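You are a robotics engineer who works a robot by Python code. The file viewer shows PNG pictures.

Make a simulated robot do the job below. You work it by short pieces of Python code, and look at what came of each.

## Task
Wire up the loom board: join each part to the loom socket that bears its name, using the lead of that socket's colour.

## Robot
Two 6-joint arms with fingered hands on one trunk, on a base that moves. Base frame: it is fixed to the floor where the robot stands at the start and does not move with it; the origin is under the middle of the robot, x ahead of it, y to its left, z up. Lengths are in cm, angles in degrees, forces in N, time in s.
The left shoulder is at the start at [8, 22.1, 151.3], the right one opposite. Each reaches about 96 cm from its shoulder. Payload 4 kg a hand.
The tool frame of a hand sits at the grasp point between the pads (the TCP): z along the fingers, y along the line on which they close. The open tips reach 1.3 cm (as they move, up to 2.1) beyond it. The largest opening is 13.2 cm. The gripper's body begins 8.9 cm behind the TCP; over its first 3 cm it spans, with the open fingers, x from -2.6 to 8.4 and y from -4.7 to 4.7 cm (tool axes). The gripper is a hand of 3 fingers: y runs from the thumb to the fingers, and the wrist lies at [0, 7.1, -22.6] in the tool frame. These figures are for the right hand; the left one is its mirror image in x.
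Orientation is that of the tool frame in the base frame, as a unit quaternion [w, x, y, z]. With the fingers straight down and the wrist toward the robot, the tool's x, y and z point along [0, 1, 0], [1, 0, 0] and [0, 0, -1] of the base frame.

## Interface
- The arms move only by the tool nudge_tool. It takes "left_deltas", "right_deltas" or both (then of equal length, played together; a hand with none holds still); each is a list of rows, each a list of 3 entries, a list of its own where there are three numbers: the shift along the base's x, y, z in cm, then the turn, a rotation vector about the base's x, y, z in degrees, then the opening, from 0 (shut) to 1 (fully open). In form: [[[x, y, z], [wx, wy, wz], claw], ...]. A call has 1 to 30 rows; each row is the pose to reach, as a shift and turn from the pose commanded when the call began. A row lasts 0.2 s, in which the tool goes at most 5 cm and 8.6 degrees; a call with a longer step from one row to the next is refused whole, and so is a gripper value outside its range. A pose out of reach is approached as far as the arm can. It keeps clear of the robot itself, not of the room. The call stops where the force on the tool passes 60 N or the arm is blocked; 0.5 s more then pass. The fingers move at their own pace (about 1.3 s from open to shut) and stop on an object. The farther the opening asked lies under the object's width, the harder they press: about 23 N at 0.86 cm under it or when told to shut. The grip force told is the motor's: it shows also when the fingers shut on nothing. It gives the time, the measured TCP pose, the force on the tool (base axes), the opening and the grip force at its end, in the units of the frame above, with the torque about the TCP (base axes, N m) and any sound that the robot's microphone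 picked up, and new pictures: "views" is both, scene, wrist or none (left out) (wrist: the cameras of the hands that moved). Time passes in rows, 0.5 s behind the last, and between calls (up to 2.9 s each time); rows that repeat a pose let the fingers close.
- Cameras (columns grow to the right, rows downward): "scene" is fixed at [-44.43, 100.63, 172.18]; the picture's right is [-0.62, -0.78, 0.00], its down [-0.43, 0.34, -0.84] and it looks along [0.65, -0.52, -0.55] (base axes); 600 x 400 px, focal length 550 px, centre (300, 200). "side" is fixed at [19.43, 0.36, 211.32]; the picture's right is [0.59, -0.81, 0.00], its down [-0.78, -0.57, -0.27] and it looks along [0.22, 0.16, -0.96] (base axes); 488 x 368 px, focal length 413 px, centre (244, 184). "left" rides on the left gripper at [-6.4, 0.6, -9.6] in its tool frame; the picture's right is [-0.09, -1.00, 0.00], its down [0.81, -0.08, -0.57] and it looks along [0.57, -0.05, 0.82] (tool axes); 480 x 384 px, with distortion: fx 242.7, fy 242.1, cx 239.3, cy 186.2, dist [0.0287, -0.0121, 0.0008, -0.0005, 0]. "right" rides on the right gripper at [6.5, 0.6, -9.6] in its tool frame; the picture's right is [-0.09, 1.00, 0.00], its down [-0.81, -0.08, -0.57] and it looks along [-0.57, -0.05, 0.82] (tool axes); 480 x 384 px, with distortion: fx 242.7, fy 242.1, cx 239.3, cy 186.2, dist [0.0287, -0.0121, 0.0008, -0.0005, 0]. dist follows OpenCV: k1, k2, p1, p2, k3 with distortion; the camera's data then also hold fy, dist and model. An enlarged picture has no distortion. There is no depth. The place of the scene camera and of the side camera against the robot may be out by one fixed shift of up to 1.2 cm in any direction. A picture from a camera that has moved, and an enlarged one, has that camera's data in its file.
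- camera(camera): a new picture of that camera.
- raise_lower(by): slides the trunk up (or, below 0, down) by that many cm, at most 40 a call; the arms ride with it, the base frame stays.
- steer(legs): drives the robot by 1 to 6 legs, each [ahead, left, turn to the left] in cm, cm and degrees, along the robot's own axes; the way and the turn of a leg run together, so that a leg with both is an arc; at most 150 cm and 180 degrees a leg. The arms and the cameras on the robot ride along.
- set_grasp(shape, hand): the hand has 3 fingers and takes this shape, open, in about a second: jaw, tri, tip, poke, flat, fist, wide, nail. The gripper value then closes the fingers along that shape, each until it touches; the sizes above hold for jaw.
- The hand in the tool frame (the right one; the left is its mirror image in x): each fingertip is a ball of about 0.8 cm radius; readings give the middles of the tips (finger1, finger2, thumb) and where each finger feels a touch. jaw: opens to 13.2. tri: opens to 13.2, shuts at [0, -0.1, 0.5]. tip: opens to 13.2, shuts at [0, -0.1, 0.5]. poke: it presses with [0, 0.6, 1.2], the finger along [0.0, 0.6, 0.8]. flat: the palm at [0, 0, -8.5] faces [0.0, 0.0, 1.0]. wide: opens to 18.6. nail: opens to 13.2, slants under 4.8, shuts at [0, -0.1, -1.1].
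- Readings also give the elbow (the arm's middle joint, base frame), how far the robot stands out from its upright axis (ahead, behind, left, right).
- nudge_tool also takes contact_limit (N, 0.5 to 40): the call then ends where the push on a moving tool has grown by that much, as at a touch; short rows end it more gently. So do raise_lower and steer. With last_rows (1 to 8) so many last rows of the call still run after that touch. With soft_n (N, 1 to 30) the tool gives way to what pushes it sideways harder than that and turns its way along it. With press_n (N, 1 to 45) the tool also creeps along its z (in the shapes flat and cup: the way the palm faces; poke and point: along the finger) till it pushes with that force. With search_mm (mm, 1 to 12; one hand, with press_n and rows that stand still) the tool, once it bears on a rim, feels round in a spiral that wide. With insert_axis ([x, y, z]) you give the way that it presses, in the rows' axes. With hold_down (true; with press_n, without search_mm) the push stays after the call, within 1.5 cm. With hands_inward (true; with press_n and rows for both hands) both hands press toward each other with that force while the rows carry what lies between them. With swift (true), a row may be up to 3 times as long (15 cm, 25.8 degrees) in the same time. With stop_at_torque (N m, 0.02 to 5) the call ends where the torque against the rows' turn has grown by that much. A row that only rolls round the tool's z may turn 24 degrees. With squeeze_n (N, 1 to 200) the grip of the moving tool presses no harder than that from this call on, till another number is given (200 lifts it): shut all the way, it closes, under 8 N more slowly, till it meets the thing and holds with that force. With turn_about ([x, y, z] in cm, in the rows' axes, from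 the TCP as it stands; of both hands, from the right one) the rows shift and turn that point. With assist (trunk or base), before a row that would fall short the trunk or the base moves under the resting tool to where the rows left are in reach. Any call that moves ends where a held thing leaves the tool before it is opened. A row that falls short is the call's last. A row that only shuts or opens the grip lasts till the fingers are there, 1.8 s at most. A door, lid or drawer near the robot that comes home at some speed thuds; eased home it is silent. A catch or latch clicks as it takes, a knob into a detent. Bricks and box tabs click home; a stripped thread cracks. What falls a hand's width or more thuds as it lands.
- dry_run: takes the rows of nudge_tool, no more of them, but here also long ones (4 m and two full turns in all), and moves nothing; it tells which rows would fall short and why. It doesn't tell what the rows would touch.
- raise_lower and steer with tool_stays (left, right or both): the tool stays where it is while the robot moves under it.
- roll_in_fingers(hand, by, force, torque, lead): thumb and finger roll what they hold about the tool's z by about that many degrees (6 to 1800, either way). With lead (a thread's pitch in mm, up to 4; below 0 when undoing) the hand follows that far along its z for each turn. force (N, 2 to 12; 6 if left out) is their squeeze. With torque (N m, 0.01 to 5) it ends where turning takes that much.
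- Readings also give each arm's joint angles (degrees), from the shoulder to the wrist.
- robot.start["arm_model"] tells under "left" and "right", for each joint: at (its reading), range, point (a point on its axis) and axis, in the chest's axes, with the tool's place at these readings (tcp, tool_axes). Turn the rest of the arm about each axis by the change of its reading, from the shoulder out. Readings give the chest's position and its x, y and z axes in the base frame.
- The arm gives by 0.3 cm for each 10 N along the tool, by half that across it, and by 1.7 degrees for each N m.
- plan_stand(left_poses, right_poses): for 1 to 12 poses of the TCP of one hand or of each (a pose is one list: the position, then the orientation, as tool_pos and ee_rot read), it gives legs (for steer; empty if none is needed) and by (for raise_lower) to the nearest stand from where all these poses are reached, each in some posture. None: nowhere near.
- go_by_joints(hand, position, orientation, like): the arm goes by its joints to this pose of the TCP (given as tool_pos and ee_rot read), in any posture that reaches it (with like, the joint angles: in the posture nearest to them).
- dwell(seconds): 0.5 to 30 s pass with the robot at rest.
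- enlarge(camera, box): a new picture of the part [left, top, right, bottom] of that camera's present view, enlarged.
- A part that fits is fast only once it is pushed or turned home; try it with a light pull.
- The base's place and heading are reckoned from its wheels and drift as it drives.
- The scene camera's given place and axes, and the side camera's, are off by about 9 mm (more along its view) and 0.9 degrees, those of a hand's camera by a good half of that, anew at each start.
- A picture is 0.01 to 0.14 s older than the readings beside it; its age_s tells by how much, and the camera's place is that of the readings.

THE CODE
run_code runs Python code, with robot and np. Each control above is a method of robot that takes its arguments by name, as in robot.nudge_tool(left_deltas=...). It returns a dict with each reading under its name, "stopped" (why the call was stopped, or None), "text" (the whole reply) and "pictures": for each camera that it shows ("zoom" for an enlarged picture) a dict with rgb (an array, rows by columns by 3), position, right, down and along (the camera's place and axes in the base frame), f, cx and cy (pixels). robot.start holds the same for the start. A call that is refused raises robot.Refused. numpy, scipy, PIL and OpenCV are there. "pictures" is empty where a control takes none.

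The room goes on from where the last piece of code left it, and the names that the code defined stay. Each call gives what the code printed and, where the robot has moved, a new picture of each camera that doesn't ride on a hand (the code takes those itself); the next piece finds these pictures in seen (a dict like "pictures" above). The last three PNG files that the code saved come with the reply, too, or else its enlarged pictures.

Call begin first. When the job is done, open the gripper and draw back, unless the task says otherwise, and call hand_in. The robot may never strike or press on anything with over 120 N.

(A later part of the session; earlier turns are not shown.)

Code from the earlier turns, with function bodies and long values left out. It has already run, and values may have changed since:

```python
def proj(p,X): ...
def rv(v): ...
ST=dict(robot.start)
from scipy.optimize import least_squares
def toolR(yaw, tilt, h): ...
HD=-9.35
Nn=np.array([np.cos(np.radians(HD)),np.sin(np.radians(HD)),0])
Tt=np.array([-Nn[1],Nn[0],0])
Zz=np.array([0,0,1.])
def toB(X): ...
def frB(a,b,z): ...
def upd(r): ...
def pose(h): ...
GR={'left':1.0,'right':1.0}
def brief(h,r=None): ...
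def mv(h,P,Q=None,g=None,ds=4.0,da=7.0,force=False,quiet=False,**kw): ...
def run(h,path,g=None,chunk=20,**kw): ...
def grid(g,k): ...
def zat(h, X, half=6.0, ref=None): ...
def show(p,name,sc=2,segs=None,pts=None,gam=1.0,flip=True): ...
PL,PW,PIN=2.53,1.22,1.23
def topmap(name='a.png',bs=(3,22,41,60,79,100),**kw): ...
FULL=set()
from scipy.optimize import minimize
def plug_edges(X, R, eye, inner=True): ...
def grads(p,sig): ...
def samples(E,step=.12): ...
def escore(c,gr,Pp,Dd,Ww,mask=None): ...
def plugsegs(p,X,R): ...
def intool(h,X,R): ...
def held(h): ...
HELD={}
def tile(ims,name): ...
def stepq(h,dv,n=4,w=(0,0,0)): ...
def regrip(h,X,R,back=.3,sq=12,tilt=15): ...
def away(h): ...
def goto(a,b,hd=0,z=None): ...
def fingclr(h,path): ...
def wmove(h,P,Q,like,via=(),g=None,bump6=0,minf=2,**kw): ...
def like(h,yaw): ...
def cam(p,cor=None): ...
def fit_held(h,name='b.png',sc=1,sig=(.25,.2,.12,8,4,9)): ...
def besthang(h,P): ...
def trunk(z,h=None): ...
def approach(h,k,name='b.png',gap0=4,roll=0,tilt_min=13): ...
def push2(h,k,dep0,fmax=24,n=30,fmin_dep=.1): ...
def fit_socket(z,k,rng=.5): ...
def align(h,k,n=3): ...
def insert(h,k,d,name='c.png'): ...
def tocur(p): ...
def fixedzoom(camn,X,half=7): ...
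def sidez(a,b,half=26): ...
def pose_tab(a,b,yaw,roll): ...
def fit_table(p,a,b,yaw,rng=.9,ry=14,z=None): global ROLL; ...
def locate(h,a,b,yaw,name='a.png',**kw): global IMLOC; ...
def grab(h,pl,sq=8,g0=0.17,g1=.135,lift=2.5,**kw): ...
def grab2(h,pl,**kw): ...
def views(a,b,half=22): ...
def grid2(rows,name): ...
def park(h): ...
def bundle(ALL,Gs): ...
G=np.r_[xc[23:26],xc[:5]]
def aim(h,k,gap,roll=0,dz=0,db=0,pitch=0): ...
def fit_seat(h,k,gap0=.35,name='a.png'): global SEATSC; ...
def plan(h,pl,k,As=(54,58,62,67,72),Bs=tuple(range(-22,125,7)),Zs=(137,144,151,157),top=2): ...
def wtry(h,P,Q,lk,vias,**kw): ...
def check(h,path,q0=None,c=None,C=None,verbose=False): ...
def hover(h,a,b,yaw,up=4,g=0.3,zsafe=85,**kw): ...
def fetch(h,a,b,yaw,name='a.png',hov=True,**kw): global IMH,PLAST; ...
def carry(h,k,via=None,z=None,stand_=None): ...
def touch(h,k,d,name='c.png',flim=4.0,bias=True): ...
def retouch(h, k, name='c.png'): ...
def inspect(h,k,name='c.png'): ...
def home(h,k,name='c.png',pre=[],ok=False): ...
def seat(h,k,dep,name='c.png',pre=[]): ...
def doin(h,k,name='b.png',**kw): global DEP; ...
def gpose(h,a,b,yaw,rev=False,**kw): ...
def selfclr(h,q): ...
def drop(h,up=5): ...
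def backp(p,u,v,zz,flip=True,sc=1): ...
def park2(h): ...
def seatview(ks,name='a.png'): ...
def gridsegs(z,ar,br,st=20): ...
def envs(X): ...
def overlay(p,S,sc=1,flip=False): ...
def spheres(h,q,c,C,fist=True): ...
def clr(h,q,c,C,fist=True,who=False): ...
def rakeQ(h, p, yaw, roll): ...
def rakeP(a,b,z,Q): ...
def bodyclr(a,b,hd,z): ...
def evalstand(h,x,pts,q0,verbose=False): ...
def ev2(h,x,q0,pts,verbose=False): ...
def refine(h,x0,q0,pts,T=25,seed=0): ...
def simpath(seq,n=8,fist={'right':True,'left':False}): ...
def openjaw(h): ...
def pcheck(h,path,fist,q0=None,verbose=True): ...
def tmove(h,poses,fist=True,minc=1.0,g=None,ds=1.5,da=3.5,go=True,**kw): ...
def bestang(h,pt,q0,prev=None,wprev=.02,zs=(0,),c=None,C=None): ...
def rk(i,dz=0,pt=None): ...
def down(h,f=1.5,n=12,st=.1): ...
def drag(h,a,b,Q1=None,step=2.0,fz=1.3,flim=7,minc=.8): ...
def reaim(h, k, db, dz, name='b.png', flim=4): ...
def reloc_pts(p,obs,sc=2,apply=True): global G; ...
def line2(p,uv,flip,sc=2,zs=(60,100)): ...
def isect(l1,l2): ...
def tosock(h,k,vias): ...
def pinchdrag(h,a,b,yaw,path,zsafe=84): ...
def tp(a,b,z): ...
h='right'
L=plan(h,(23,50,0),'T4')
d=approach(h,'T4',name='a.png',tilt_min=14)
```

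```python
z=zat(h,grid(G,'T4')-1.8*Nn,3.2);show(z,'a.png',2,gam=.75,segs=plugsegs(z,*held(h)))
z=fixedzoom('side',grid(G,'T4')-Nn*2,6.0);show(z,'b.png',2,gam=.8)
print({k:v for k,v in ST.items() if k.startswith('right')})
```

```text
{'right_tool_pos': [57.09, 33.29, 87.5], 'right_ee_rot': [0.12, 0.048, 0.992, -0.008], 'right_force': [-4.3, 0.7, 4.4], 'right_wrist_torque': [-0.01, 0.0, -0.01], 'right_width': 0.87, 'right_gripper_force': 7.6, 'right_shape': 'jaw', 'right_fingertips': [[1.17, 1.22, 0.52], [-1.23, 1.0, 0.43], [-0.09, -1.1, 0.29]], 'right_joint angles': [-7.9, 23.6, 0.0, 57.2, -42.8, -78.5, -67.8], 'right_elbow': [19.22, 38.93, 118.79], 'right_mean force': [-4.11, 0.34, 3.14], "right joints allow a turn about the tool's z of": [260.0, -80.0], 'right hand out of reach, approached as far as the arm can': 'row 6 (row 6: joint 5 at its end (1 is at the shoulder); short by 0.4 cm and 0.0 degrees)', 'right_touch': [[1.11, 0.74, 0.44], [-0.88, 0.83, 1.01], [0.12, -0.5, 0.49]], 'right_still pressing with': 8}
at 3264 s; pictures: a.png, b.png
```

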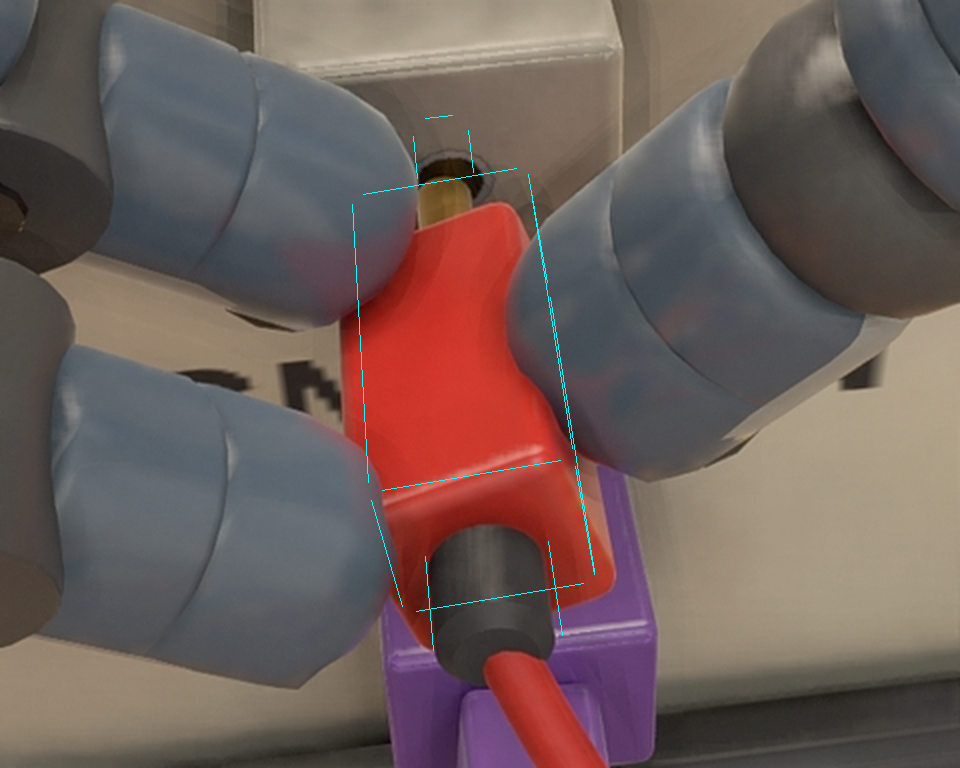

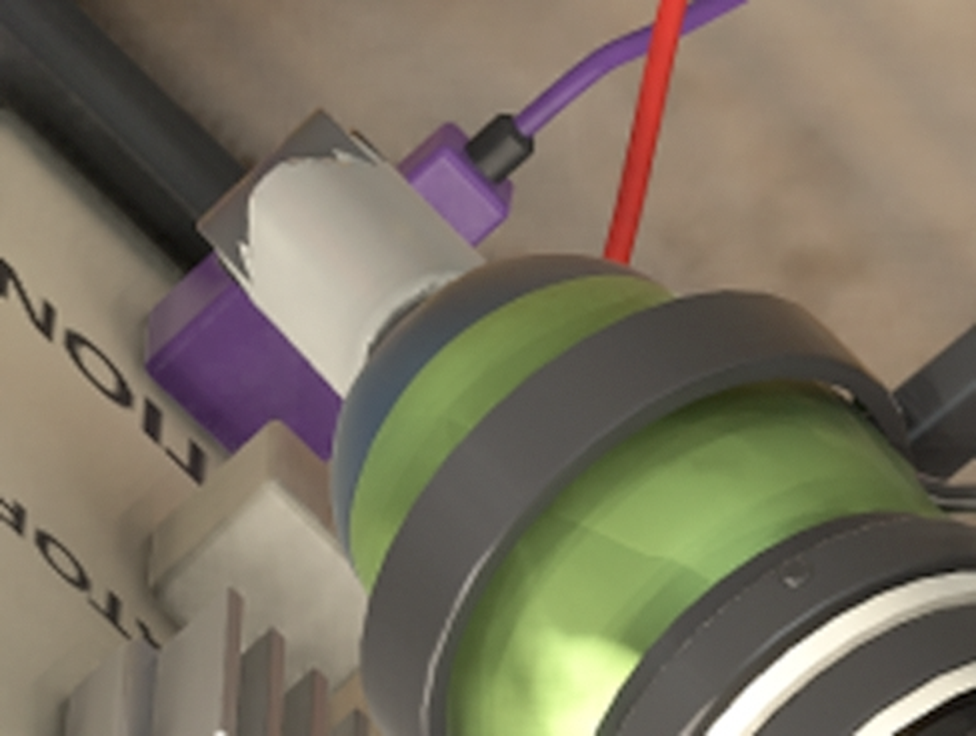

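```python
z=zat(h,grid(G,'T4')-1.8*Nn,3.2);c=cam(z);X0,R0=held(h);L_,W_=PL/2,PW/2
print(R0, PW)
def XR(x): return X0+R0@x[:3],R0@rv(x[3:6])
sy=np.sign(R0[:,1]@Tt);sz=np.sign(R0[2,2])
obs=[((-L_,-sy*W_,sz*W_),(549,443)),((-L_,sy*W_,sz*W_),(376,503)),((-L_,-sy*W_,-sz*W_),(618,589)),((L_,-sy*W_,sz*W_),(514,197)),((-L_,sy*W_,-sz*W_),(425,655))]
def f(x):
    X,R=XR(x);return np.r_[np.ravel([proj(c,X+R@np.array(p))-np.array(u)/2 for p,u in obs]),x[:3]/.3]
s=least_squares(f,np.zeros(6));print(s.x,f(s.x).round(1))
x=s.x;sc=c['f']/((X0-c['position'])@c['along']);sig=np.array((.3,.2,.3,12,15,8))
for bl in(.045,.022):
    gr=grads(z,max(.8,bl*sc))
    ff=lambda x:-escore(c,gr,*samples(plug_edges(*XR(x),c['position'])))+.003*((x/sig)**2).sum()
    r=minimize(ff,x,method='Nelder-Mead',options=dict(initial_simplex=x+np.r_[np.zeros((1,6)),np.diag(sig*.15)],xatol=.01,fatol=2e-4,maxfev=500));x=r.x
X,R=XR(x);print(x,-r.fun)
sh,v=fit_socket(z,'T4');hole=grid(G,'T4')+sh;tip=X+R[:,0]*(PL/2+PIN);d=hole-tip
print('gap %.2f db %.2f dz %.2f yaw %.1f pitch %.1f'%(d@Nn,d@Tt,d[2],np.degrees(R[:,0]@Tt),np.degrees(np.arcsin(R[2,0]))),'ring',v,sh, 'in tool',intool(h,X,R))
show(z,'a.png',2,gam=.75,segs=plugsegs(z,X,R),pts=[hole])
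```

```text
[[ 1.    0.08  0.  ]
 [-0.08  0.99  0.11]
 [ 0.01 -0.11  0.99]] 1.22
[   0.24   -0.13   -0.01  126.21   15.73 -116.5 ] [ 6.   0.4 -8.   2.4  0.  -0.4 -0.3  2.3  2.2 -4.8  0.8 -0.4 -0. ]
[  -0.62    0.03   -0.35  132.75   13.78 -101.15] -0.24824756581277374
gap 2.26 db 0.23 dz 2.29 yaw -6.3 pitch -73.0 ring 0.818545 [0.14 0.03 0.03] in tool (array([0.61, 0.02, 1.01]), array([[-0.04, -0.31,  0.95],
       [-0.1 , -0.94, -0.31],
       [ 0.99, -0.11,  0.01]]))
at 3264 s; pictures: a.png
```

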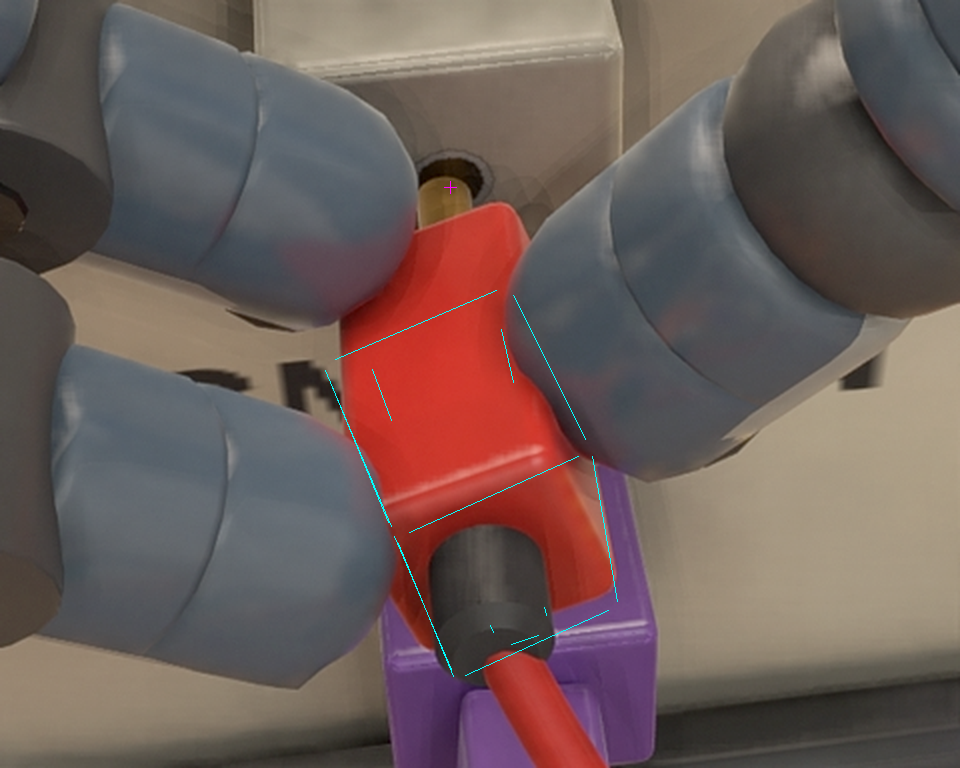

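```python
def f(x):
    X,R=XR(x);return np.r_[np.ravel([proj(c,X+R@np.array(p))-np.array(u)/2 for p,u in obs]),x[:3]/.3,x[3:]/20]
s=least_squares(f,np.array([0,0,0,-10,12,0.]),x_scale=[.1,.1,.1,5,5,5],bounds=([-1,-1,-1,-40,-40,-30],[1,1,1,40,40,30]),loss='soft_l1',f_scale=2);print(s.x,f(s.x).round(1))
x=s.x
def rep(x):
    X,R=XR(x);tip=X+R[:,0]*(PL/2+PIN);d=hole-tip
    print('gap %.2f db %.2f dz %.2f yaw %.1f pitch %.1f roll %.1f'%(d@Nn,d@Tt,d[2],np.degrees(R[:,0]@Tt),np.degrees(np.arcsin(R[2,0])),np.degrees(np.arctan2(R[2,1],R[2,2]))), 'in tool',intool(h,X,R)[0],intool(h,X,R)[1][:,0]);return X,R
hole=grid(G,'T4')
Xa,Ra=rep(x)
for bl in(.03,.018):
    gr=grads(z,max(.8,bl*sc))
    ff=lambda y:-escore(c,gr,*samples(plug_edges(*XR(y),c['position'])))+.01*(((y-s.x)/sig)**2).sum()
    r=minimize(ff,x,method='Nelder-Mead',options=dict(initial_simplex=x+np.r_[np.zeros((1,6)),np.diag(sig*.1)],xatol=.01,fatol=2e-4,maxfev=500));x=r.x
X,R=rep(x);print(-r.fun)
tile([show(z,None,1,gam=.75,segs=plugsegs(z,Xa,Ra),pts=[hole]),show(z,None,1,gam=.75,segs=plugsegs(z,X,R),pts=[hole])],'a.png')
```

```text
[  1.    -0.12   0.12 -40.    40.    30.  ] [ -31.4  113.7  110.2   -0.3 -149.1  -14.7   11.7  208.2    0.2 -132.4    3.3   -0.4    0.4   -2.     2.     1.5]
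gap -0.46 db -0.28 dz 1.23 yaw 6.7 pitch -47.7 roll -44.5 in tool [-1.08 -0.06  0.92] [-0.46  0.14  0.88]
gap -0.17 db -0.27 dz 1.50 yaw 4.6 pitch -50.2 roll -52.9 in tool [-0.82  0.02  1.06] [-0.43  0.1   0.9 ]
0.29966948949959255
at 3264 s; pictures: a.png
```

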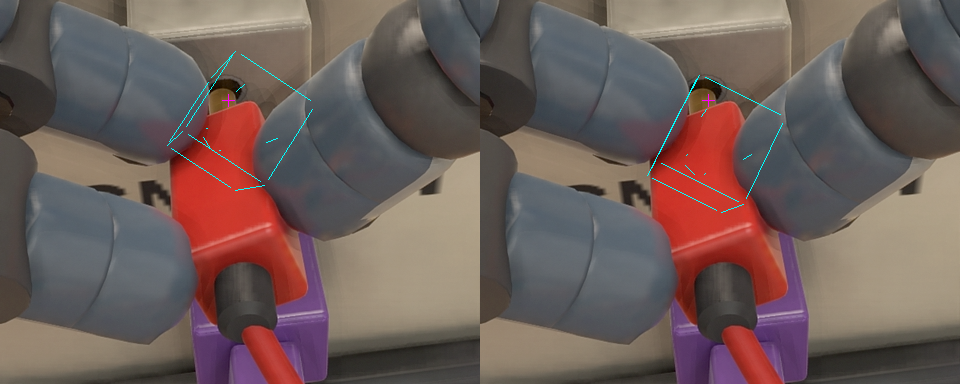

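```python
print(L_,W_,sy,sz,z['rgb'].shape)
for p,u in obs: print(p,u,proj(c,X0+R0@np.array(p))*2)
```

```text
1.265 0.61 1.0 1.0 (384, 480, 3)
(-1.265, np.float64(-0.61), np.float64(0.61)) (549, 443) [380.29 308.35]
(-1.265, np.float64(0.61), np.float64(0.61)) (376, 503) [594.28 272.5 ]
(-1.265, np.float64(-0.61), np.float64(-0.61)) (618, 589) [357.51 179.8 ]
(1.265, np.float64(-0.61), np.float64(0.61)) (514, 197) [428.29 605.41]
(-1.265, np.float64(0.61), np.float64(-0.61)) (425, 655) [557.16 146.48]
at 3264 s; pictures: none, as the robot has not moved
```

```python
def f(x):
    X,R=XR(x);return np.r_[np.ravel([proj(c,X+R@np.array(p))-(np.array([959,767])-np.array(u))/2 for p,u in obs]),x[:3]/.15,x[3:]/20]
s=least_squares(f,np.array([0,0,0,-10,12,0.]),x_scale=[.1,.1,.1,5,5,5],loss='soft_l1',f_scale=2);print(s.x,f(s.x).round(1))
x=s.x;Xa,Ra=rep(x)
for bl in(.03,.018):
    gr=grads(z,max(.8,bl*sc))
    ff=lambda y:-escore(c,gr,*samples(plug_edges(*XR(y),c['position'])))+.01*(((y-s.x)/sig)**2).sum()
    r=minimize(ff,x,method='Nelder-Mead',options=dict(initial_simplex=x+np.r_[np.zeros((1,6)),np.diag(sig*.1)],xatol=.01,fatol=2e-4,maxfev=500));x=r.x
X,R=rep(x);print(-r.fun)
tile([show(z,None,1,gam=.75,segs=plugsegs(z,Xa,Ra),pts=[hole]),show(z,None,1,gam=.75,segs=plugsegs(z,X,R),pts=[hole])],'a.png')
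```

```text
[ -0.07   0.02  -0.2  -10.08   9.61   1.61] [-2.8  0.7 12.4 -2.2 -0.2 -0.1 -0.1 -0.6 -0.1  2.5 -0.5  0.1 -1.4 -0.5  0.5  0.1]
gap -0.20 db -0.07 dz 0.14 yaw -0.6 pitch -9.3 roll -16.5 in tool [0.04 0.03 1.  ] [-0.92  0.01  0.39]
gap -0.12 db -0.10 dz -0.02 yaw 0.2 pitch -8.6 roll -17.9 in tool [0.09 0.03 0.86] [-0.92  0.03  0.38]
0.49991700463158145
at 3264 s; pictures: a.png
```

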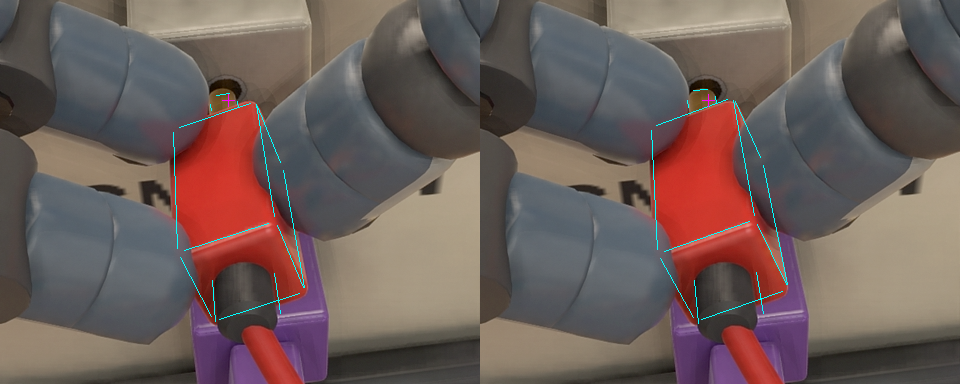

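```python
HELD[h]=intool(h,Xa,Ra)
ims=[]
for i in range(3):
    X,R=held(h);tip=X+R[:,0]*(PL/2+PIN-.1);P=pose(h)[0]
    w=-Tt*3
    rows=[[[0,0,0],list(map(float,w*k)),GR[h]] for k in (.33,.66,1,1,1)]
    r=upd(robot.nudge_tool(right_deltas=rows,turn_about=list(map(float,tip-P))))
    print(toB(pose(h)[0]),'F',ST[h+'_mean force'],'w',ST[h+'_width'],ST[h+'_touch'],r['stopped'])
    ims.append(show(zat(h,grid(G,'T4')-1.3*Nn,2.6),None,1,gam=.7))
    if ST[h+'_width']<.7 or np.linalg.norm(ST[h+'_mean force'])>9: break
tile(ims,'a.png')
```

```text
[ 5.38 57.49 87.32] F [-4.43, 0.31, 3.73] w 0.86 [[1.1, 0.79, 0.43], [-1.01, 0.8, 0.94], [0.13, -0.55, 0.55]] None
[ 5.42 57.64 87.12] F [-3.99, -0.04, 3.15] w 0.88 [[1.1, 0.77, 0.37], [-0.95, 0.78, 1.03], [0.12, -0.49, 0.54]] None
[ 5.59 57.42 86.94] F [-5.82, 0.92, 4.31] w 0.94 [[1.01, 0.74, 0.37], [-1.06, 0.78, 0.99], [0.06, -0.49, 0.55]] None
at 3268 s; pictures: scene, side, a.png
```

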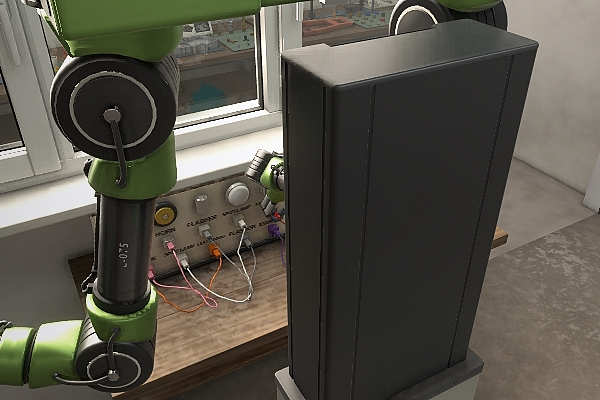

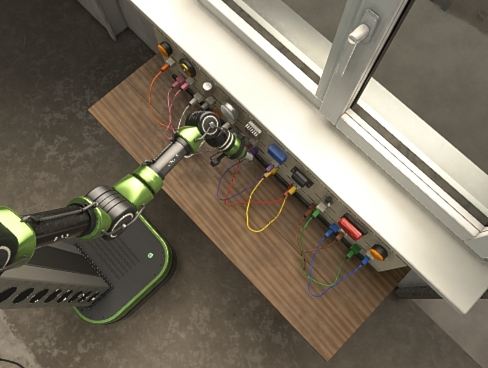

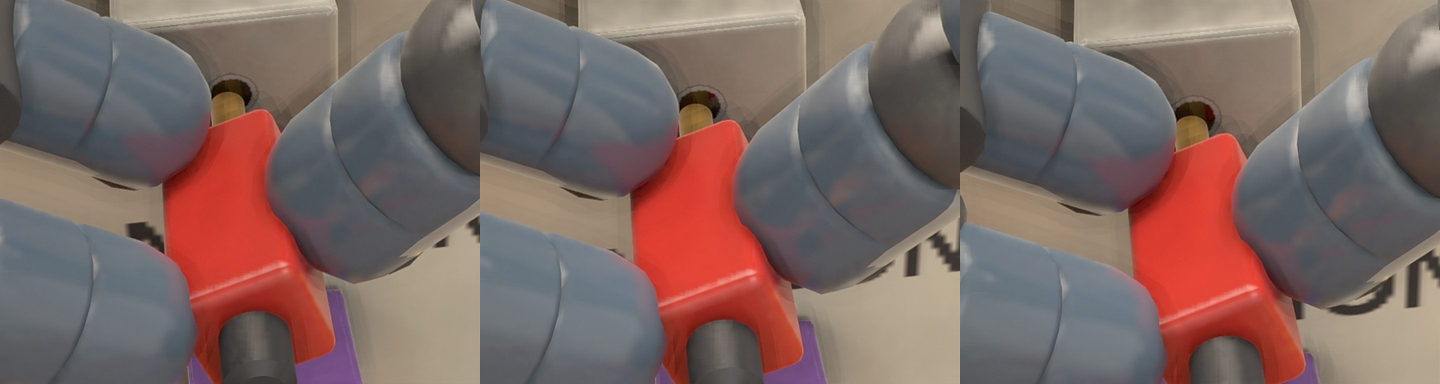

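```python
ims=[];P0=pose(h)[0];F=np.array(ST[h+'_mean force'])
for i in range(3):
    fx=-F@Nn
    F,s=stepq(h,Zz*.07-Tt*.03+Nn*float(np.clip(.025*(6-fx),-.05,.12)))
    print(toB(pose(h)[0]),'F',F,'w',ST[h+'_width'],ST[h+'_touch'],s)
    ims.append(show(zat(h,grid(G,'T4')-1.3*Nn,2.6),None,1,gam=.7))
    if ST[h+'_width']<.74 or np.linalg.norm(F)>10 or s: break
tile(ims,'a.png')
```

```text
[ 5.38 57.47 86.99] F [-6.36  0.48  3.94] w 0.88 [[1.19, 0.85, 0.23], [-0.96, 0.84, 1.01], [0.09, -0.5, 0.43]] []
[ 5.39 57.42 87.04] F [-4.62  0.23  3.09] w 0.89 [[1.13, 0.78, 0.4], [-0.91, 0.74, 1.03], [0.05, -0.49, 0.53]] []
[ 5.48 57.36 87.13] F [-4.13 -0.43  2.82] w 0.88 [[1.15, 0.84, 0.34], [-0.9, 0.82, 1.1], [0.16, -0.47, 0.54]] []
at 3270 s; pictures: scene, side, a.png
```

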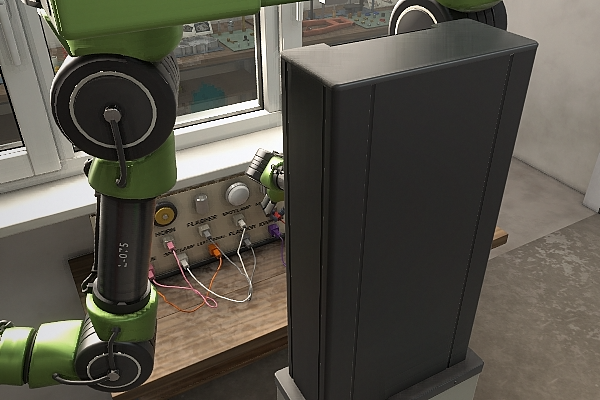

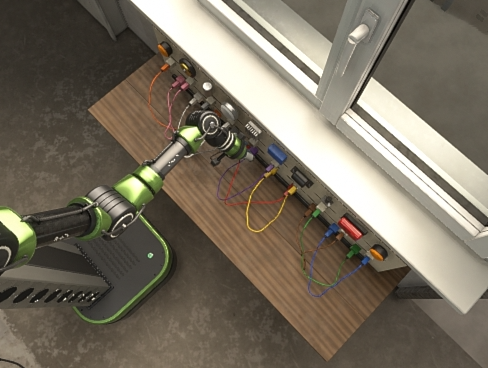

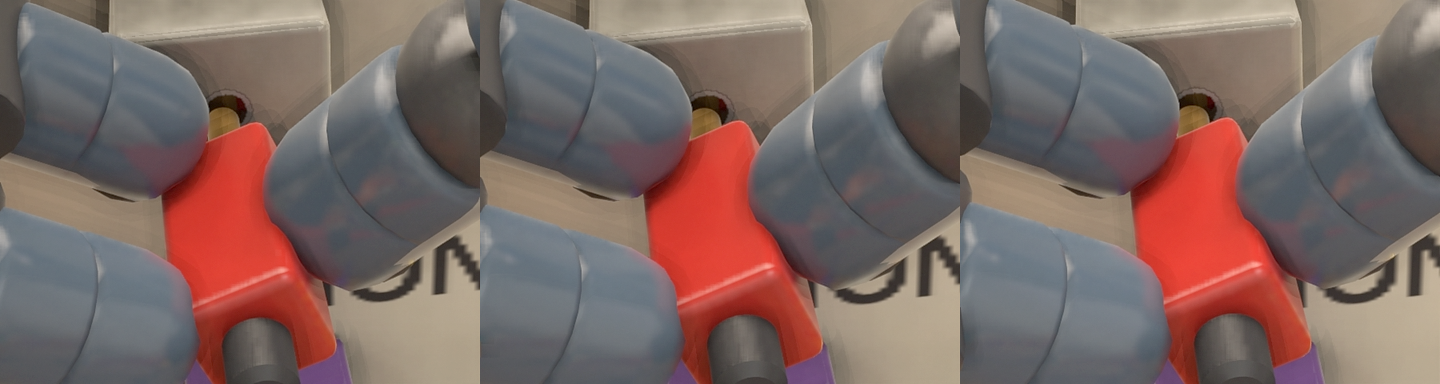

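```python
ims=[];P0=pose(h)[0]
for i in range(4):
    F,s=stepq(h,Nn*.09)
    print(toB(pose(h)[0]),'F',F,'w',ST[h+'_width'],ST[h+'_touch'],s)
    ims.append(show(zat(h,grid(G,'T4')-1.3*Nn,2.6),None,1,gam=.7))
    if ST[h+'_width']<.74 or np.linalg.norm(F)>9.5 or s: break
tile(ims,'a.png')
```

```text
[ 5.44 57.33 87.15] F [-5.62  0.13  2.9 ] w 0.88 [[1.16, 0.8, 0.29], [-0.95, 0.77, 1.08], [0.16, -0.5, 0.51]] []
[ 5.31 57.4  87.2 ] F [-3.01 -0.29  2.88] w 0.88 [[1.04, 0.84, 0.28], [-0.85, 0.87, 1.05], [0.07, -0.52, 0.42]] []
[ 5.06 57.37 87.13] F [-3.99 -0.66  3.54] w 0.88 [[1.06, 0.76, 0.32], [-0.91, 0.79, 1.17], [0.06, -0.54, 0.49]] []
[ 5.05 57.38 87.15] F [-3.63 -0.61  2.64] w 0.89 [[1.09, 0.73, 0.31], [-0.92, 0.77, 1.03], [0.02, -0.52, 0.49]] []
at 3274 s; pictures: scene, side, a.png
```

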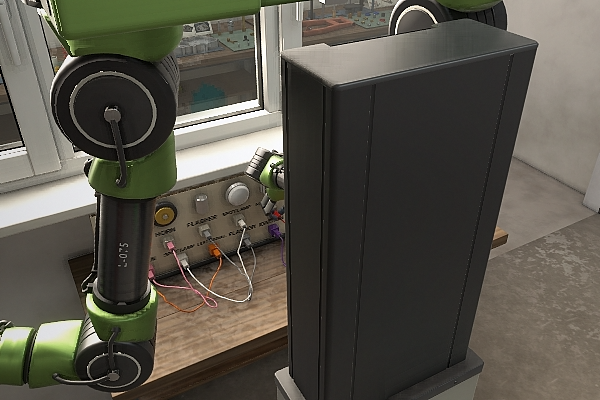

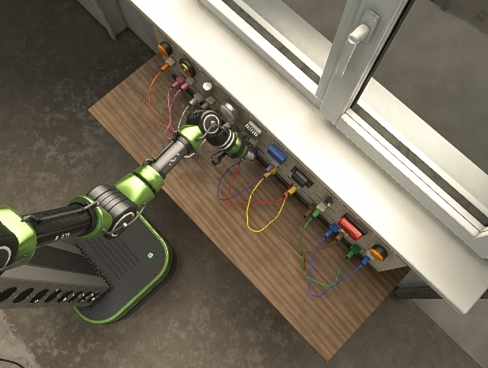

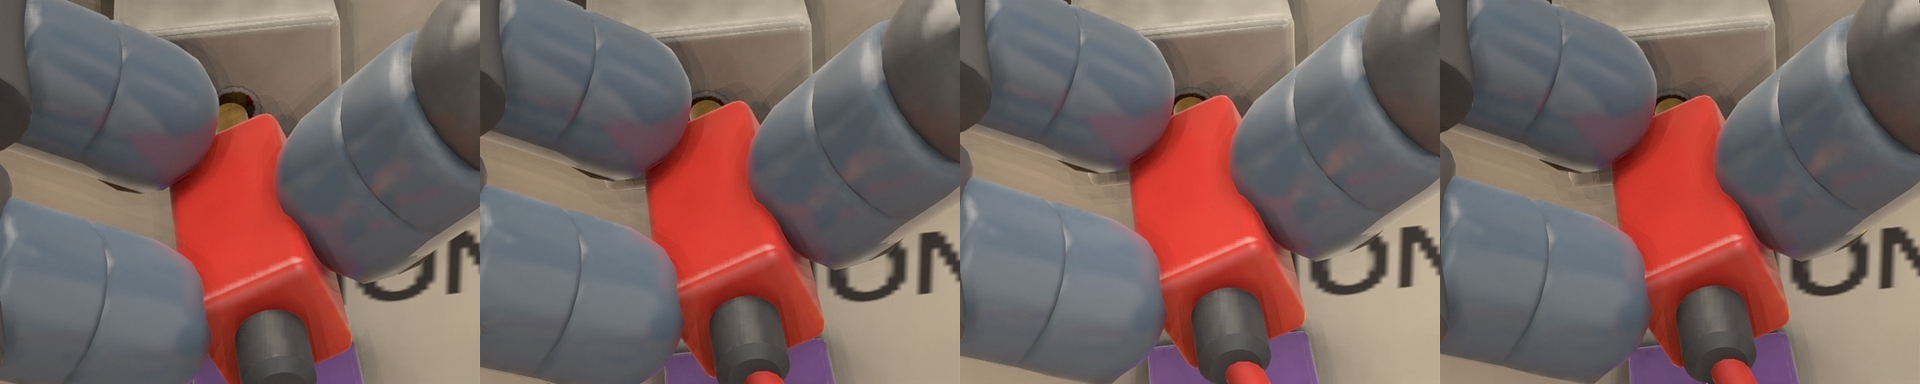

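```python
t,Rr=HELD[h];HELD[h]=(t,Rr@rv([-10,4,0]))
im=fit_held(h,None,sig=(.25,.15,.15,10,8,5))
X,R=held(h);tip=X+R[:,0]*(PL/2+PIN);d=grid(G,'T4')-tip
print('gap %.2f db %.2f dz %.2f yaw %.1f pitch %.1f roll %.1f'%(d@Nn,d@Tt,d[2],np.degrees(R[:,0]@Tt),np.degrees(np.arcsin(R[2,0])),np.degrees(np.arctan2(R[2,1],R[2,2]))))
ims=[im]
for i in range(3):
    F,s=stepq(h,Nn*.12-Zz*.02)
    print(toB(pose(h)[0]),'F',F,'w',ST[h+'_width'],ST[h+'_touch'],s)
    ims.append(show(zat(h,grid(G,'T4')-1.3*Nn,2.6),None,1,gam=.7))
    if ST[h+'_width']<.74 or np.linalg.norm(F)>10 or s: break
tile(ims,'a.png')
```

```text
held fit [-0.09  0.06 -0.05  9.2   0.46  6.38] score 0.61 in tool [0.16 0.06 1.03] axis [-0.87  0.09  0.49]
gap -0.67 db -0.12 dz 0.39 yaw 4.2 pitch -6.6 roll -16.6
[ 5.01 57.36 87.16] F [-4.01  0.02  3.89] w 0.9 [[1.08, 0.67, 0.32], [-0.91, 0.74, 1.11], [0.12, -0.56, 0.48]] []
[ 4.92 57.36 87.2 ] F [-5.34  0.37  4.38] w 0.91 [[1.12, 0.62, 0.37], [-0.79, 0.71, 1.06], [0.03, -0.54, 0.54]] []
[ 4.87 57.35 87.11] F [-6.45  0.19  4.6 ] w 0.91 [[1.14, 0.71, 0.26], [-0.87, 0.84, 1.05], [0.12, -0.45, 0.56]] []
at 3277 s; pictures: scene, side, a.png
```

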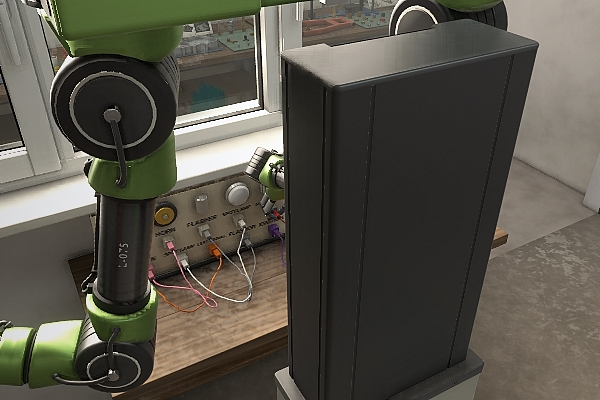

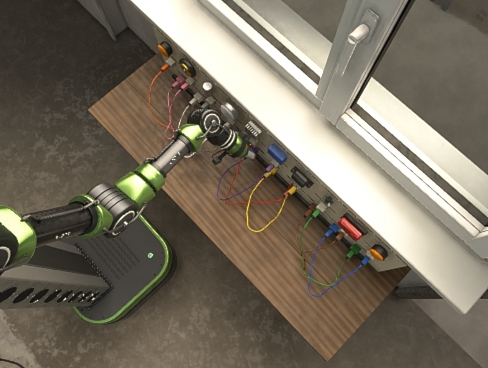

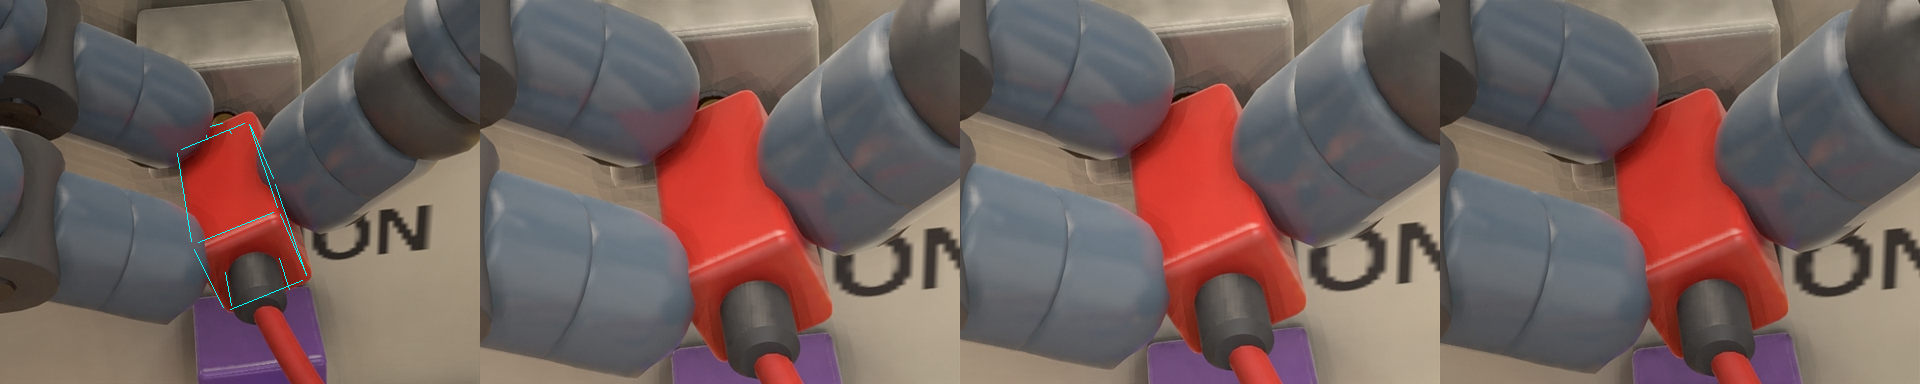

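```python
ims=[]
for i in range(2):
    F,s=stepq(h,Nn*.12)
    print(toB(pose(h)[0]),'F',F,'w',ST[h+'_width'],ST[h+'_touch'],s)
    ims.append(show(zat(h,grid(G,'T4')-1.3*Nn,2.6),None,1,gam=.7))
    if ST[h+'_width']<.74 or np.linalg.norm(F)>10 or s: break
tile(ims,'a.png')
```

```text
[ 4.86 57.34 87.1 ] F [-6.78  0.43  4.92] w 0.91 [[1.05, 0.69, 0.23], [-0.96, 0.78, 0.97], [0.06, -0.49, 0.48]] []
[ 4.82 57.32 87.09] F [-9.8   1.48  5.61] w 0.97 [[1.08, 0.87, 0.28], [-1.04, 0.81, 1.07], [0.16, -0.61, 0.58]] []
at 3278 s; pictures: scene, side, a.png
```

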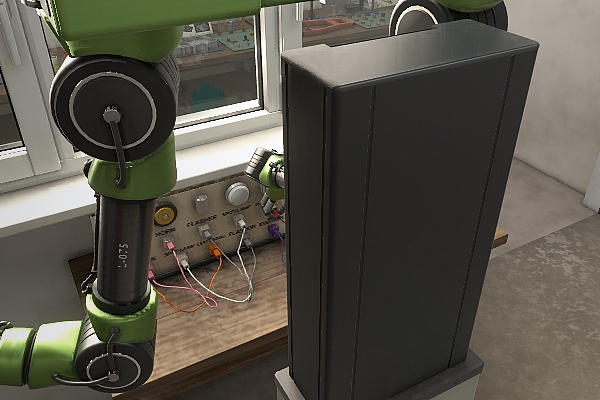

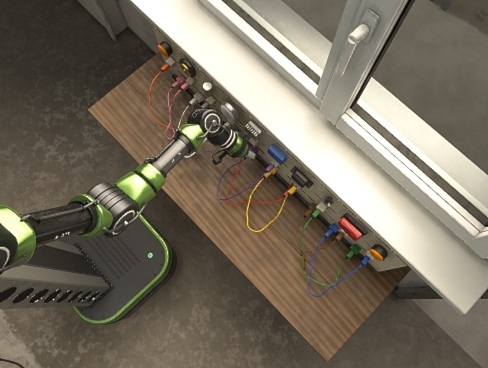

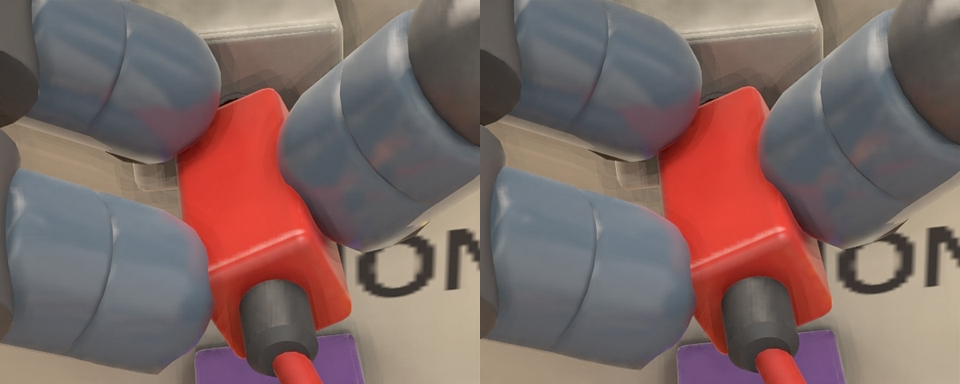

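```python
print(stepq(h,-Nn*.12))
run(h,[pose(h)]*2,0.19);P,Q=pose(h)
im0=show(zat(h,grid(G,'T4')-1.3*Nn,3),None,1,gam=.7)
mv(h,P-Nn*1.2+Zz*2,ds=.6,contact_limit=5,force=True,quiet=True)
X,R,gp,im=inspect(h,'T4',None);tile([im0,im],'a.png');brief(h)
```

```text
(array([-8.85,  2.26,  5.76]), [])
seat T4: gap 0.55 roll -23 pitch -2.0 yaw 3.4 shift -0.02 0.12 scores [0.76 0.31]
right P [55.29 33.36 89.3 ] B [ 7.26 57.51 89.3 ] F [0.9, -1.1, 0.8] w 3.94 gf 0.1 stop None
at 3285 s; pictures: scene, side, a.png
```

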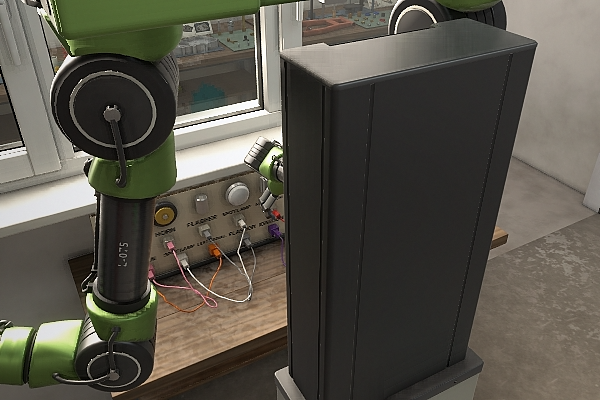

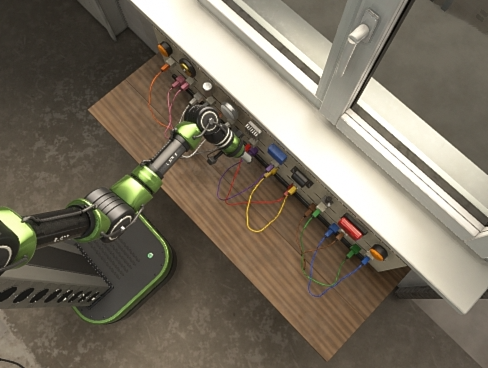

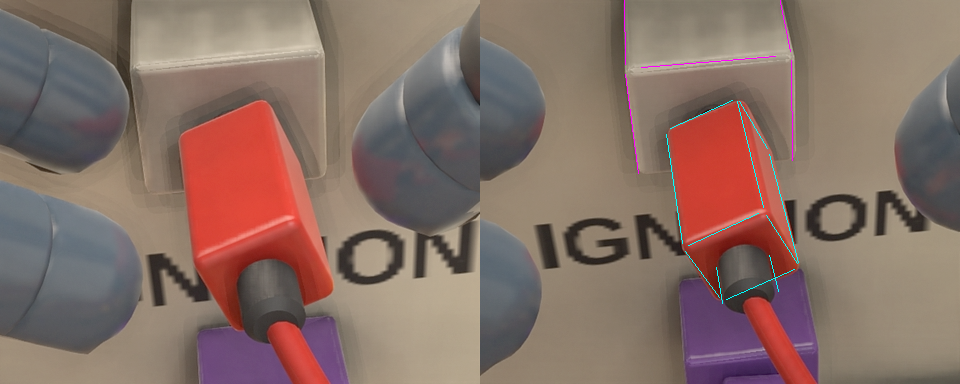

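```python
X=X.copy();X[2]=grid(G,'T4')[2]-R[2,0]*1.6+.05
regrip(h,X,R,back=.55,tilt=18)
im1=show(zat(h,grid(G,'T4')-1.5*Nn,3),None,1,gam=.7)
ok=False
if ST[h+'_width']>.4:
    ok,dep=push2(h,'T4',PIN-gp,fmax=17,fmin_dep=-1)
im2=show(zat(h,grid(G,'T4')-1.5*Nn,3),None,1,gam=.7);tile([im1,im2],'a.png');brief(h)
```

```text
regrip err [0.05 0.02 0.06] F [-1.0, 0.61, -0.08] w 0.75
['right_fingertips: [[1.22, 1.09, 0.54], [-1.19, 1.59, 0.49], [0.02, -0.96, 0.46]]', 'right_touch: [[0.82, 0.71, 0.48], [-1.18, 1.1, 0.48], [0.03, -0.36, 0.42]]']
T4 0.70:3 0.70:3 0.72:6 0.76:8 0.79:10 1.09:8 1.25:8['heard: snap'] Flat 0.6 -0.1 T [-0.06  0.03  0.02] SNAP
right P [57.55 33.12 86.83] B [ 4.99 57.44 86.83] F [-7.6, 1.3, -0.7] w 0.82 gf 11.8 stop None
at 3297 s; pictures: scene, side, a.png
```

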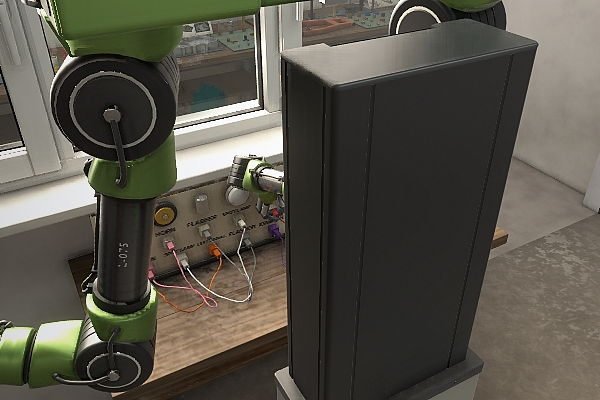

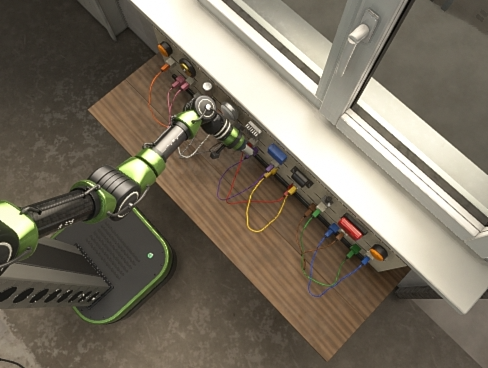

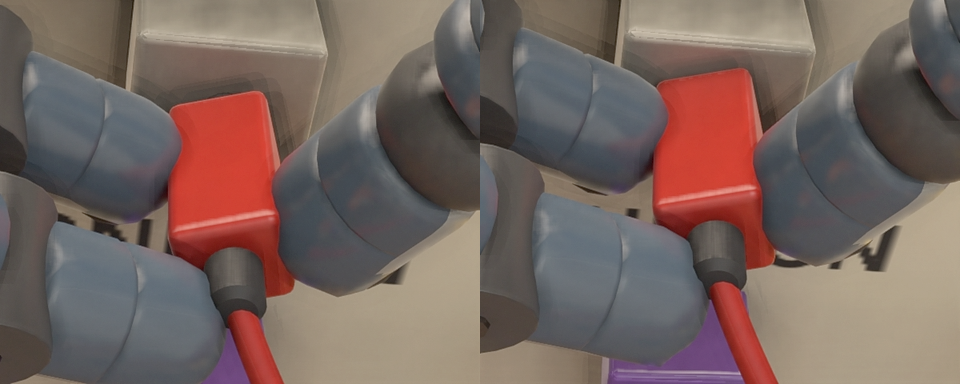

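```python
ok=home(h,'T4','a.png',[],ok=True);print(ok,len(FULL),sorted(FULL))
brief(h)
```

```text
extra 0.04:11 0.00:15
seat T4: gap -0.03 roll -17 pitch -4.7 yaw -0.1 shift -0.03 0.24 scores [0.76 0.34]
True 20 ['B0', 'B1', 'B2', 'B3', 'B4', 'B5', 'B6', 'B7', 'B8', 'B9', 'T0', 'T1', 'T2', 'T3', 'T4', 'T5', 'T6', 'T7', 'T8', 'T9']
right P [50.67 33.58 94.21] B [11.88 57.38 94.21] F [0.6, -0.8, 0.0] w 3.85 gf 0.1 stop None
at 3305 s; pictures: scene, side, a.png
```

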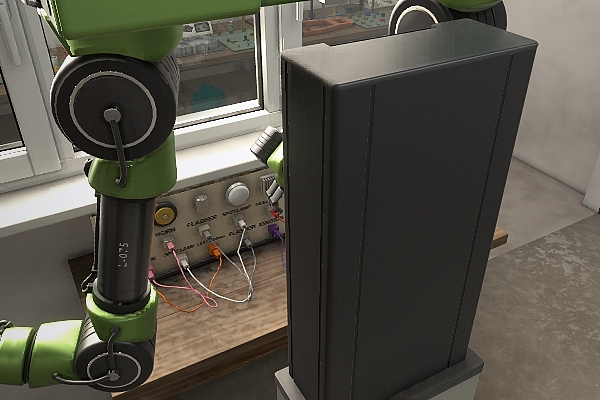

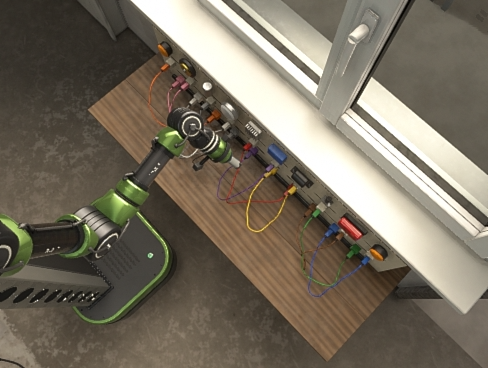

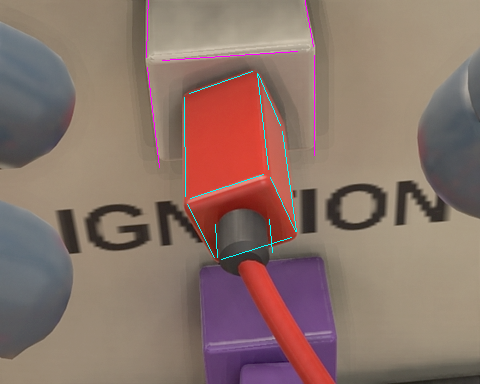

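```python
P,Q=pose(h);mv(h,P-Nn*10+Zz*3,quiet=True,force=True)
park2(h);brief(h)
seatview(['T%d'%i for i in range(10)],'a.png');seatview(['B%d'%i for i in range(10)],'b.png');topmap('c.png')
```

```text
right P [11.92 -6.69 96.27] B [47.5  14.31 96.27] F [0.0, -0.6, 0.3] w 3.85 gf 0.2 stop None
at 3313 s; pictures: scene, side, a.png, b.png, c.png
```

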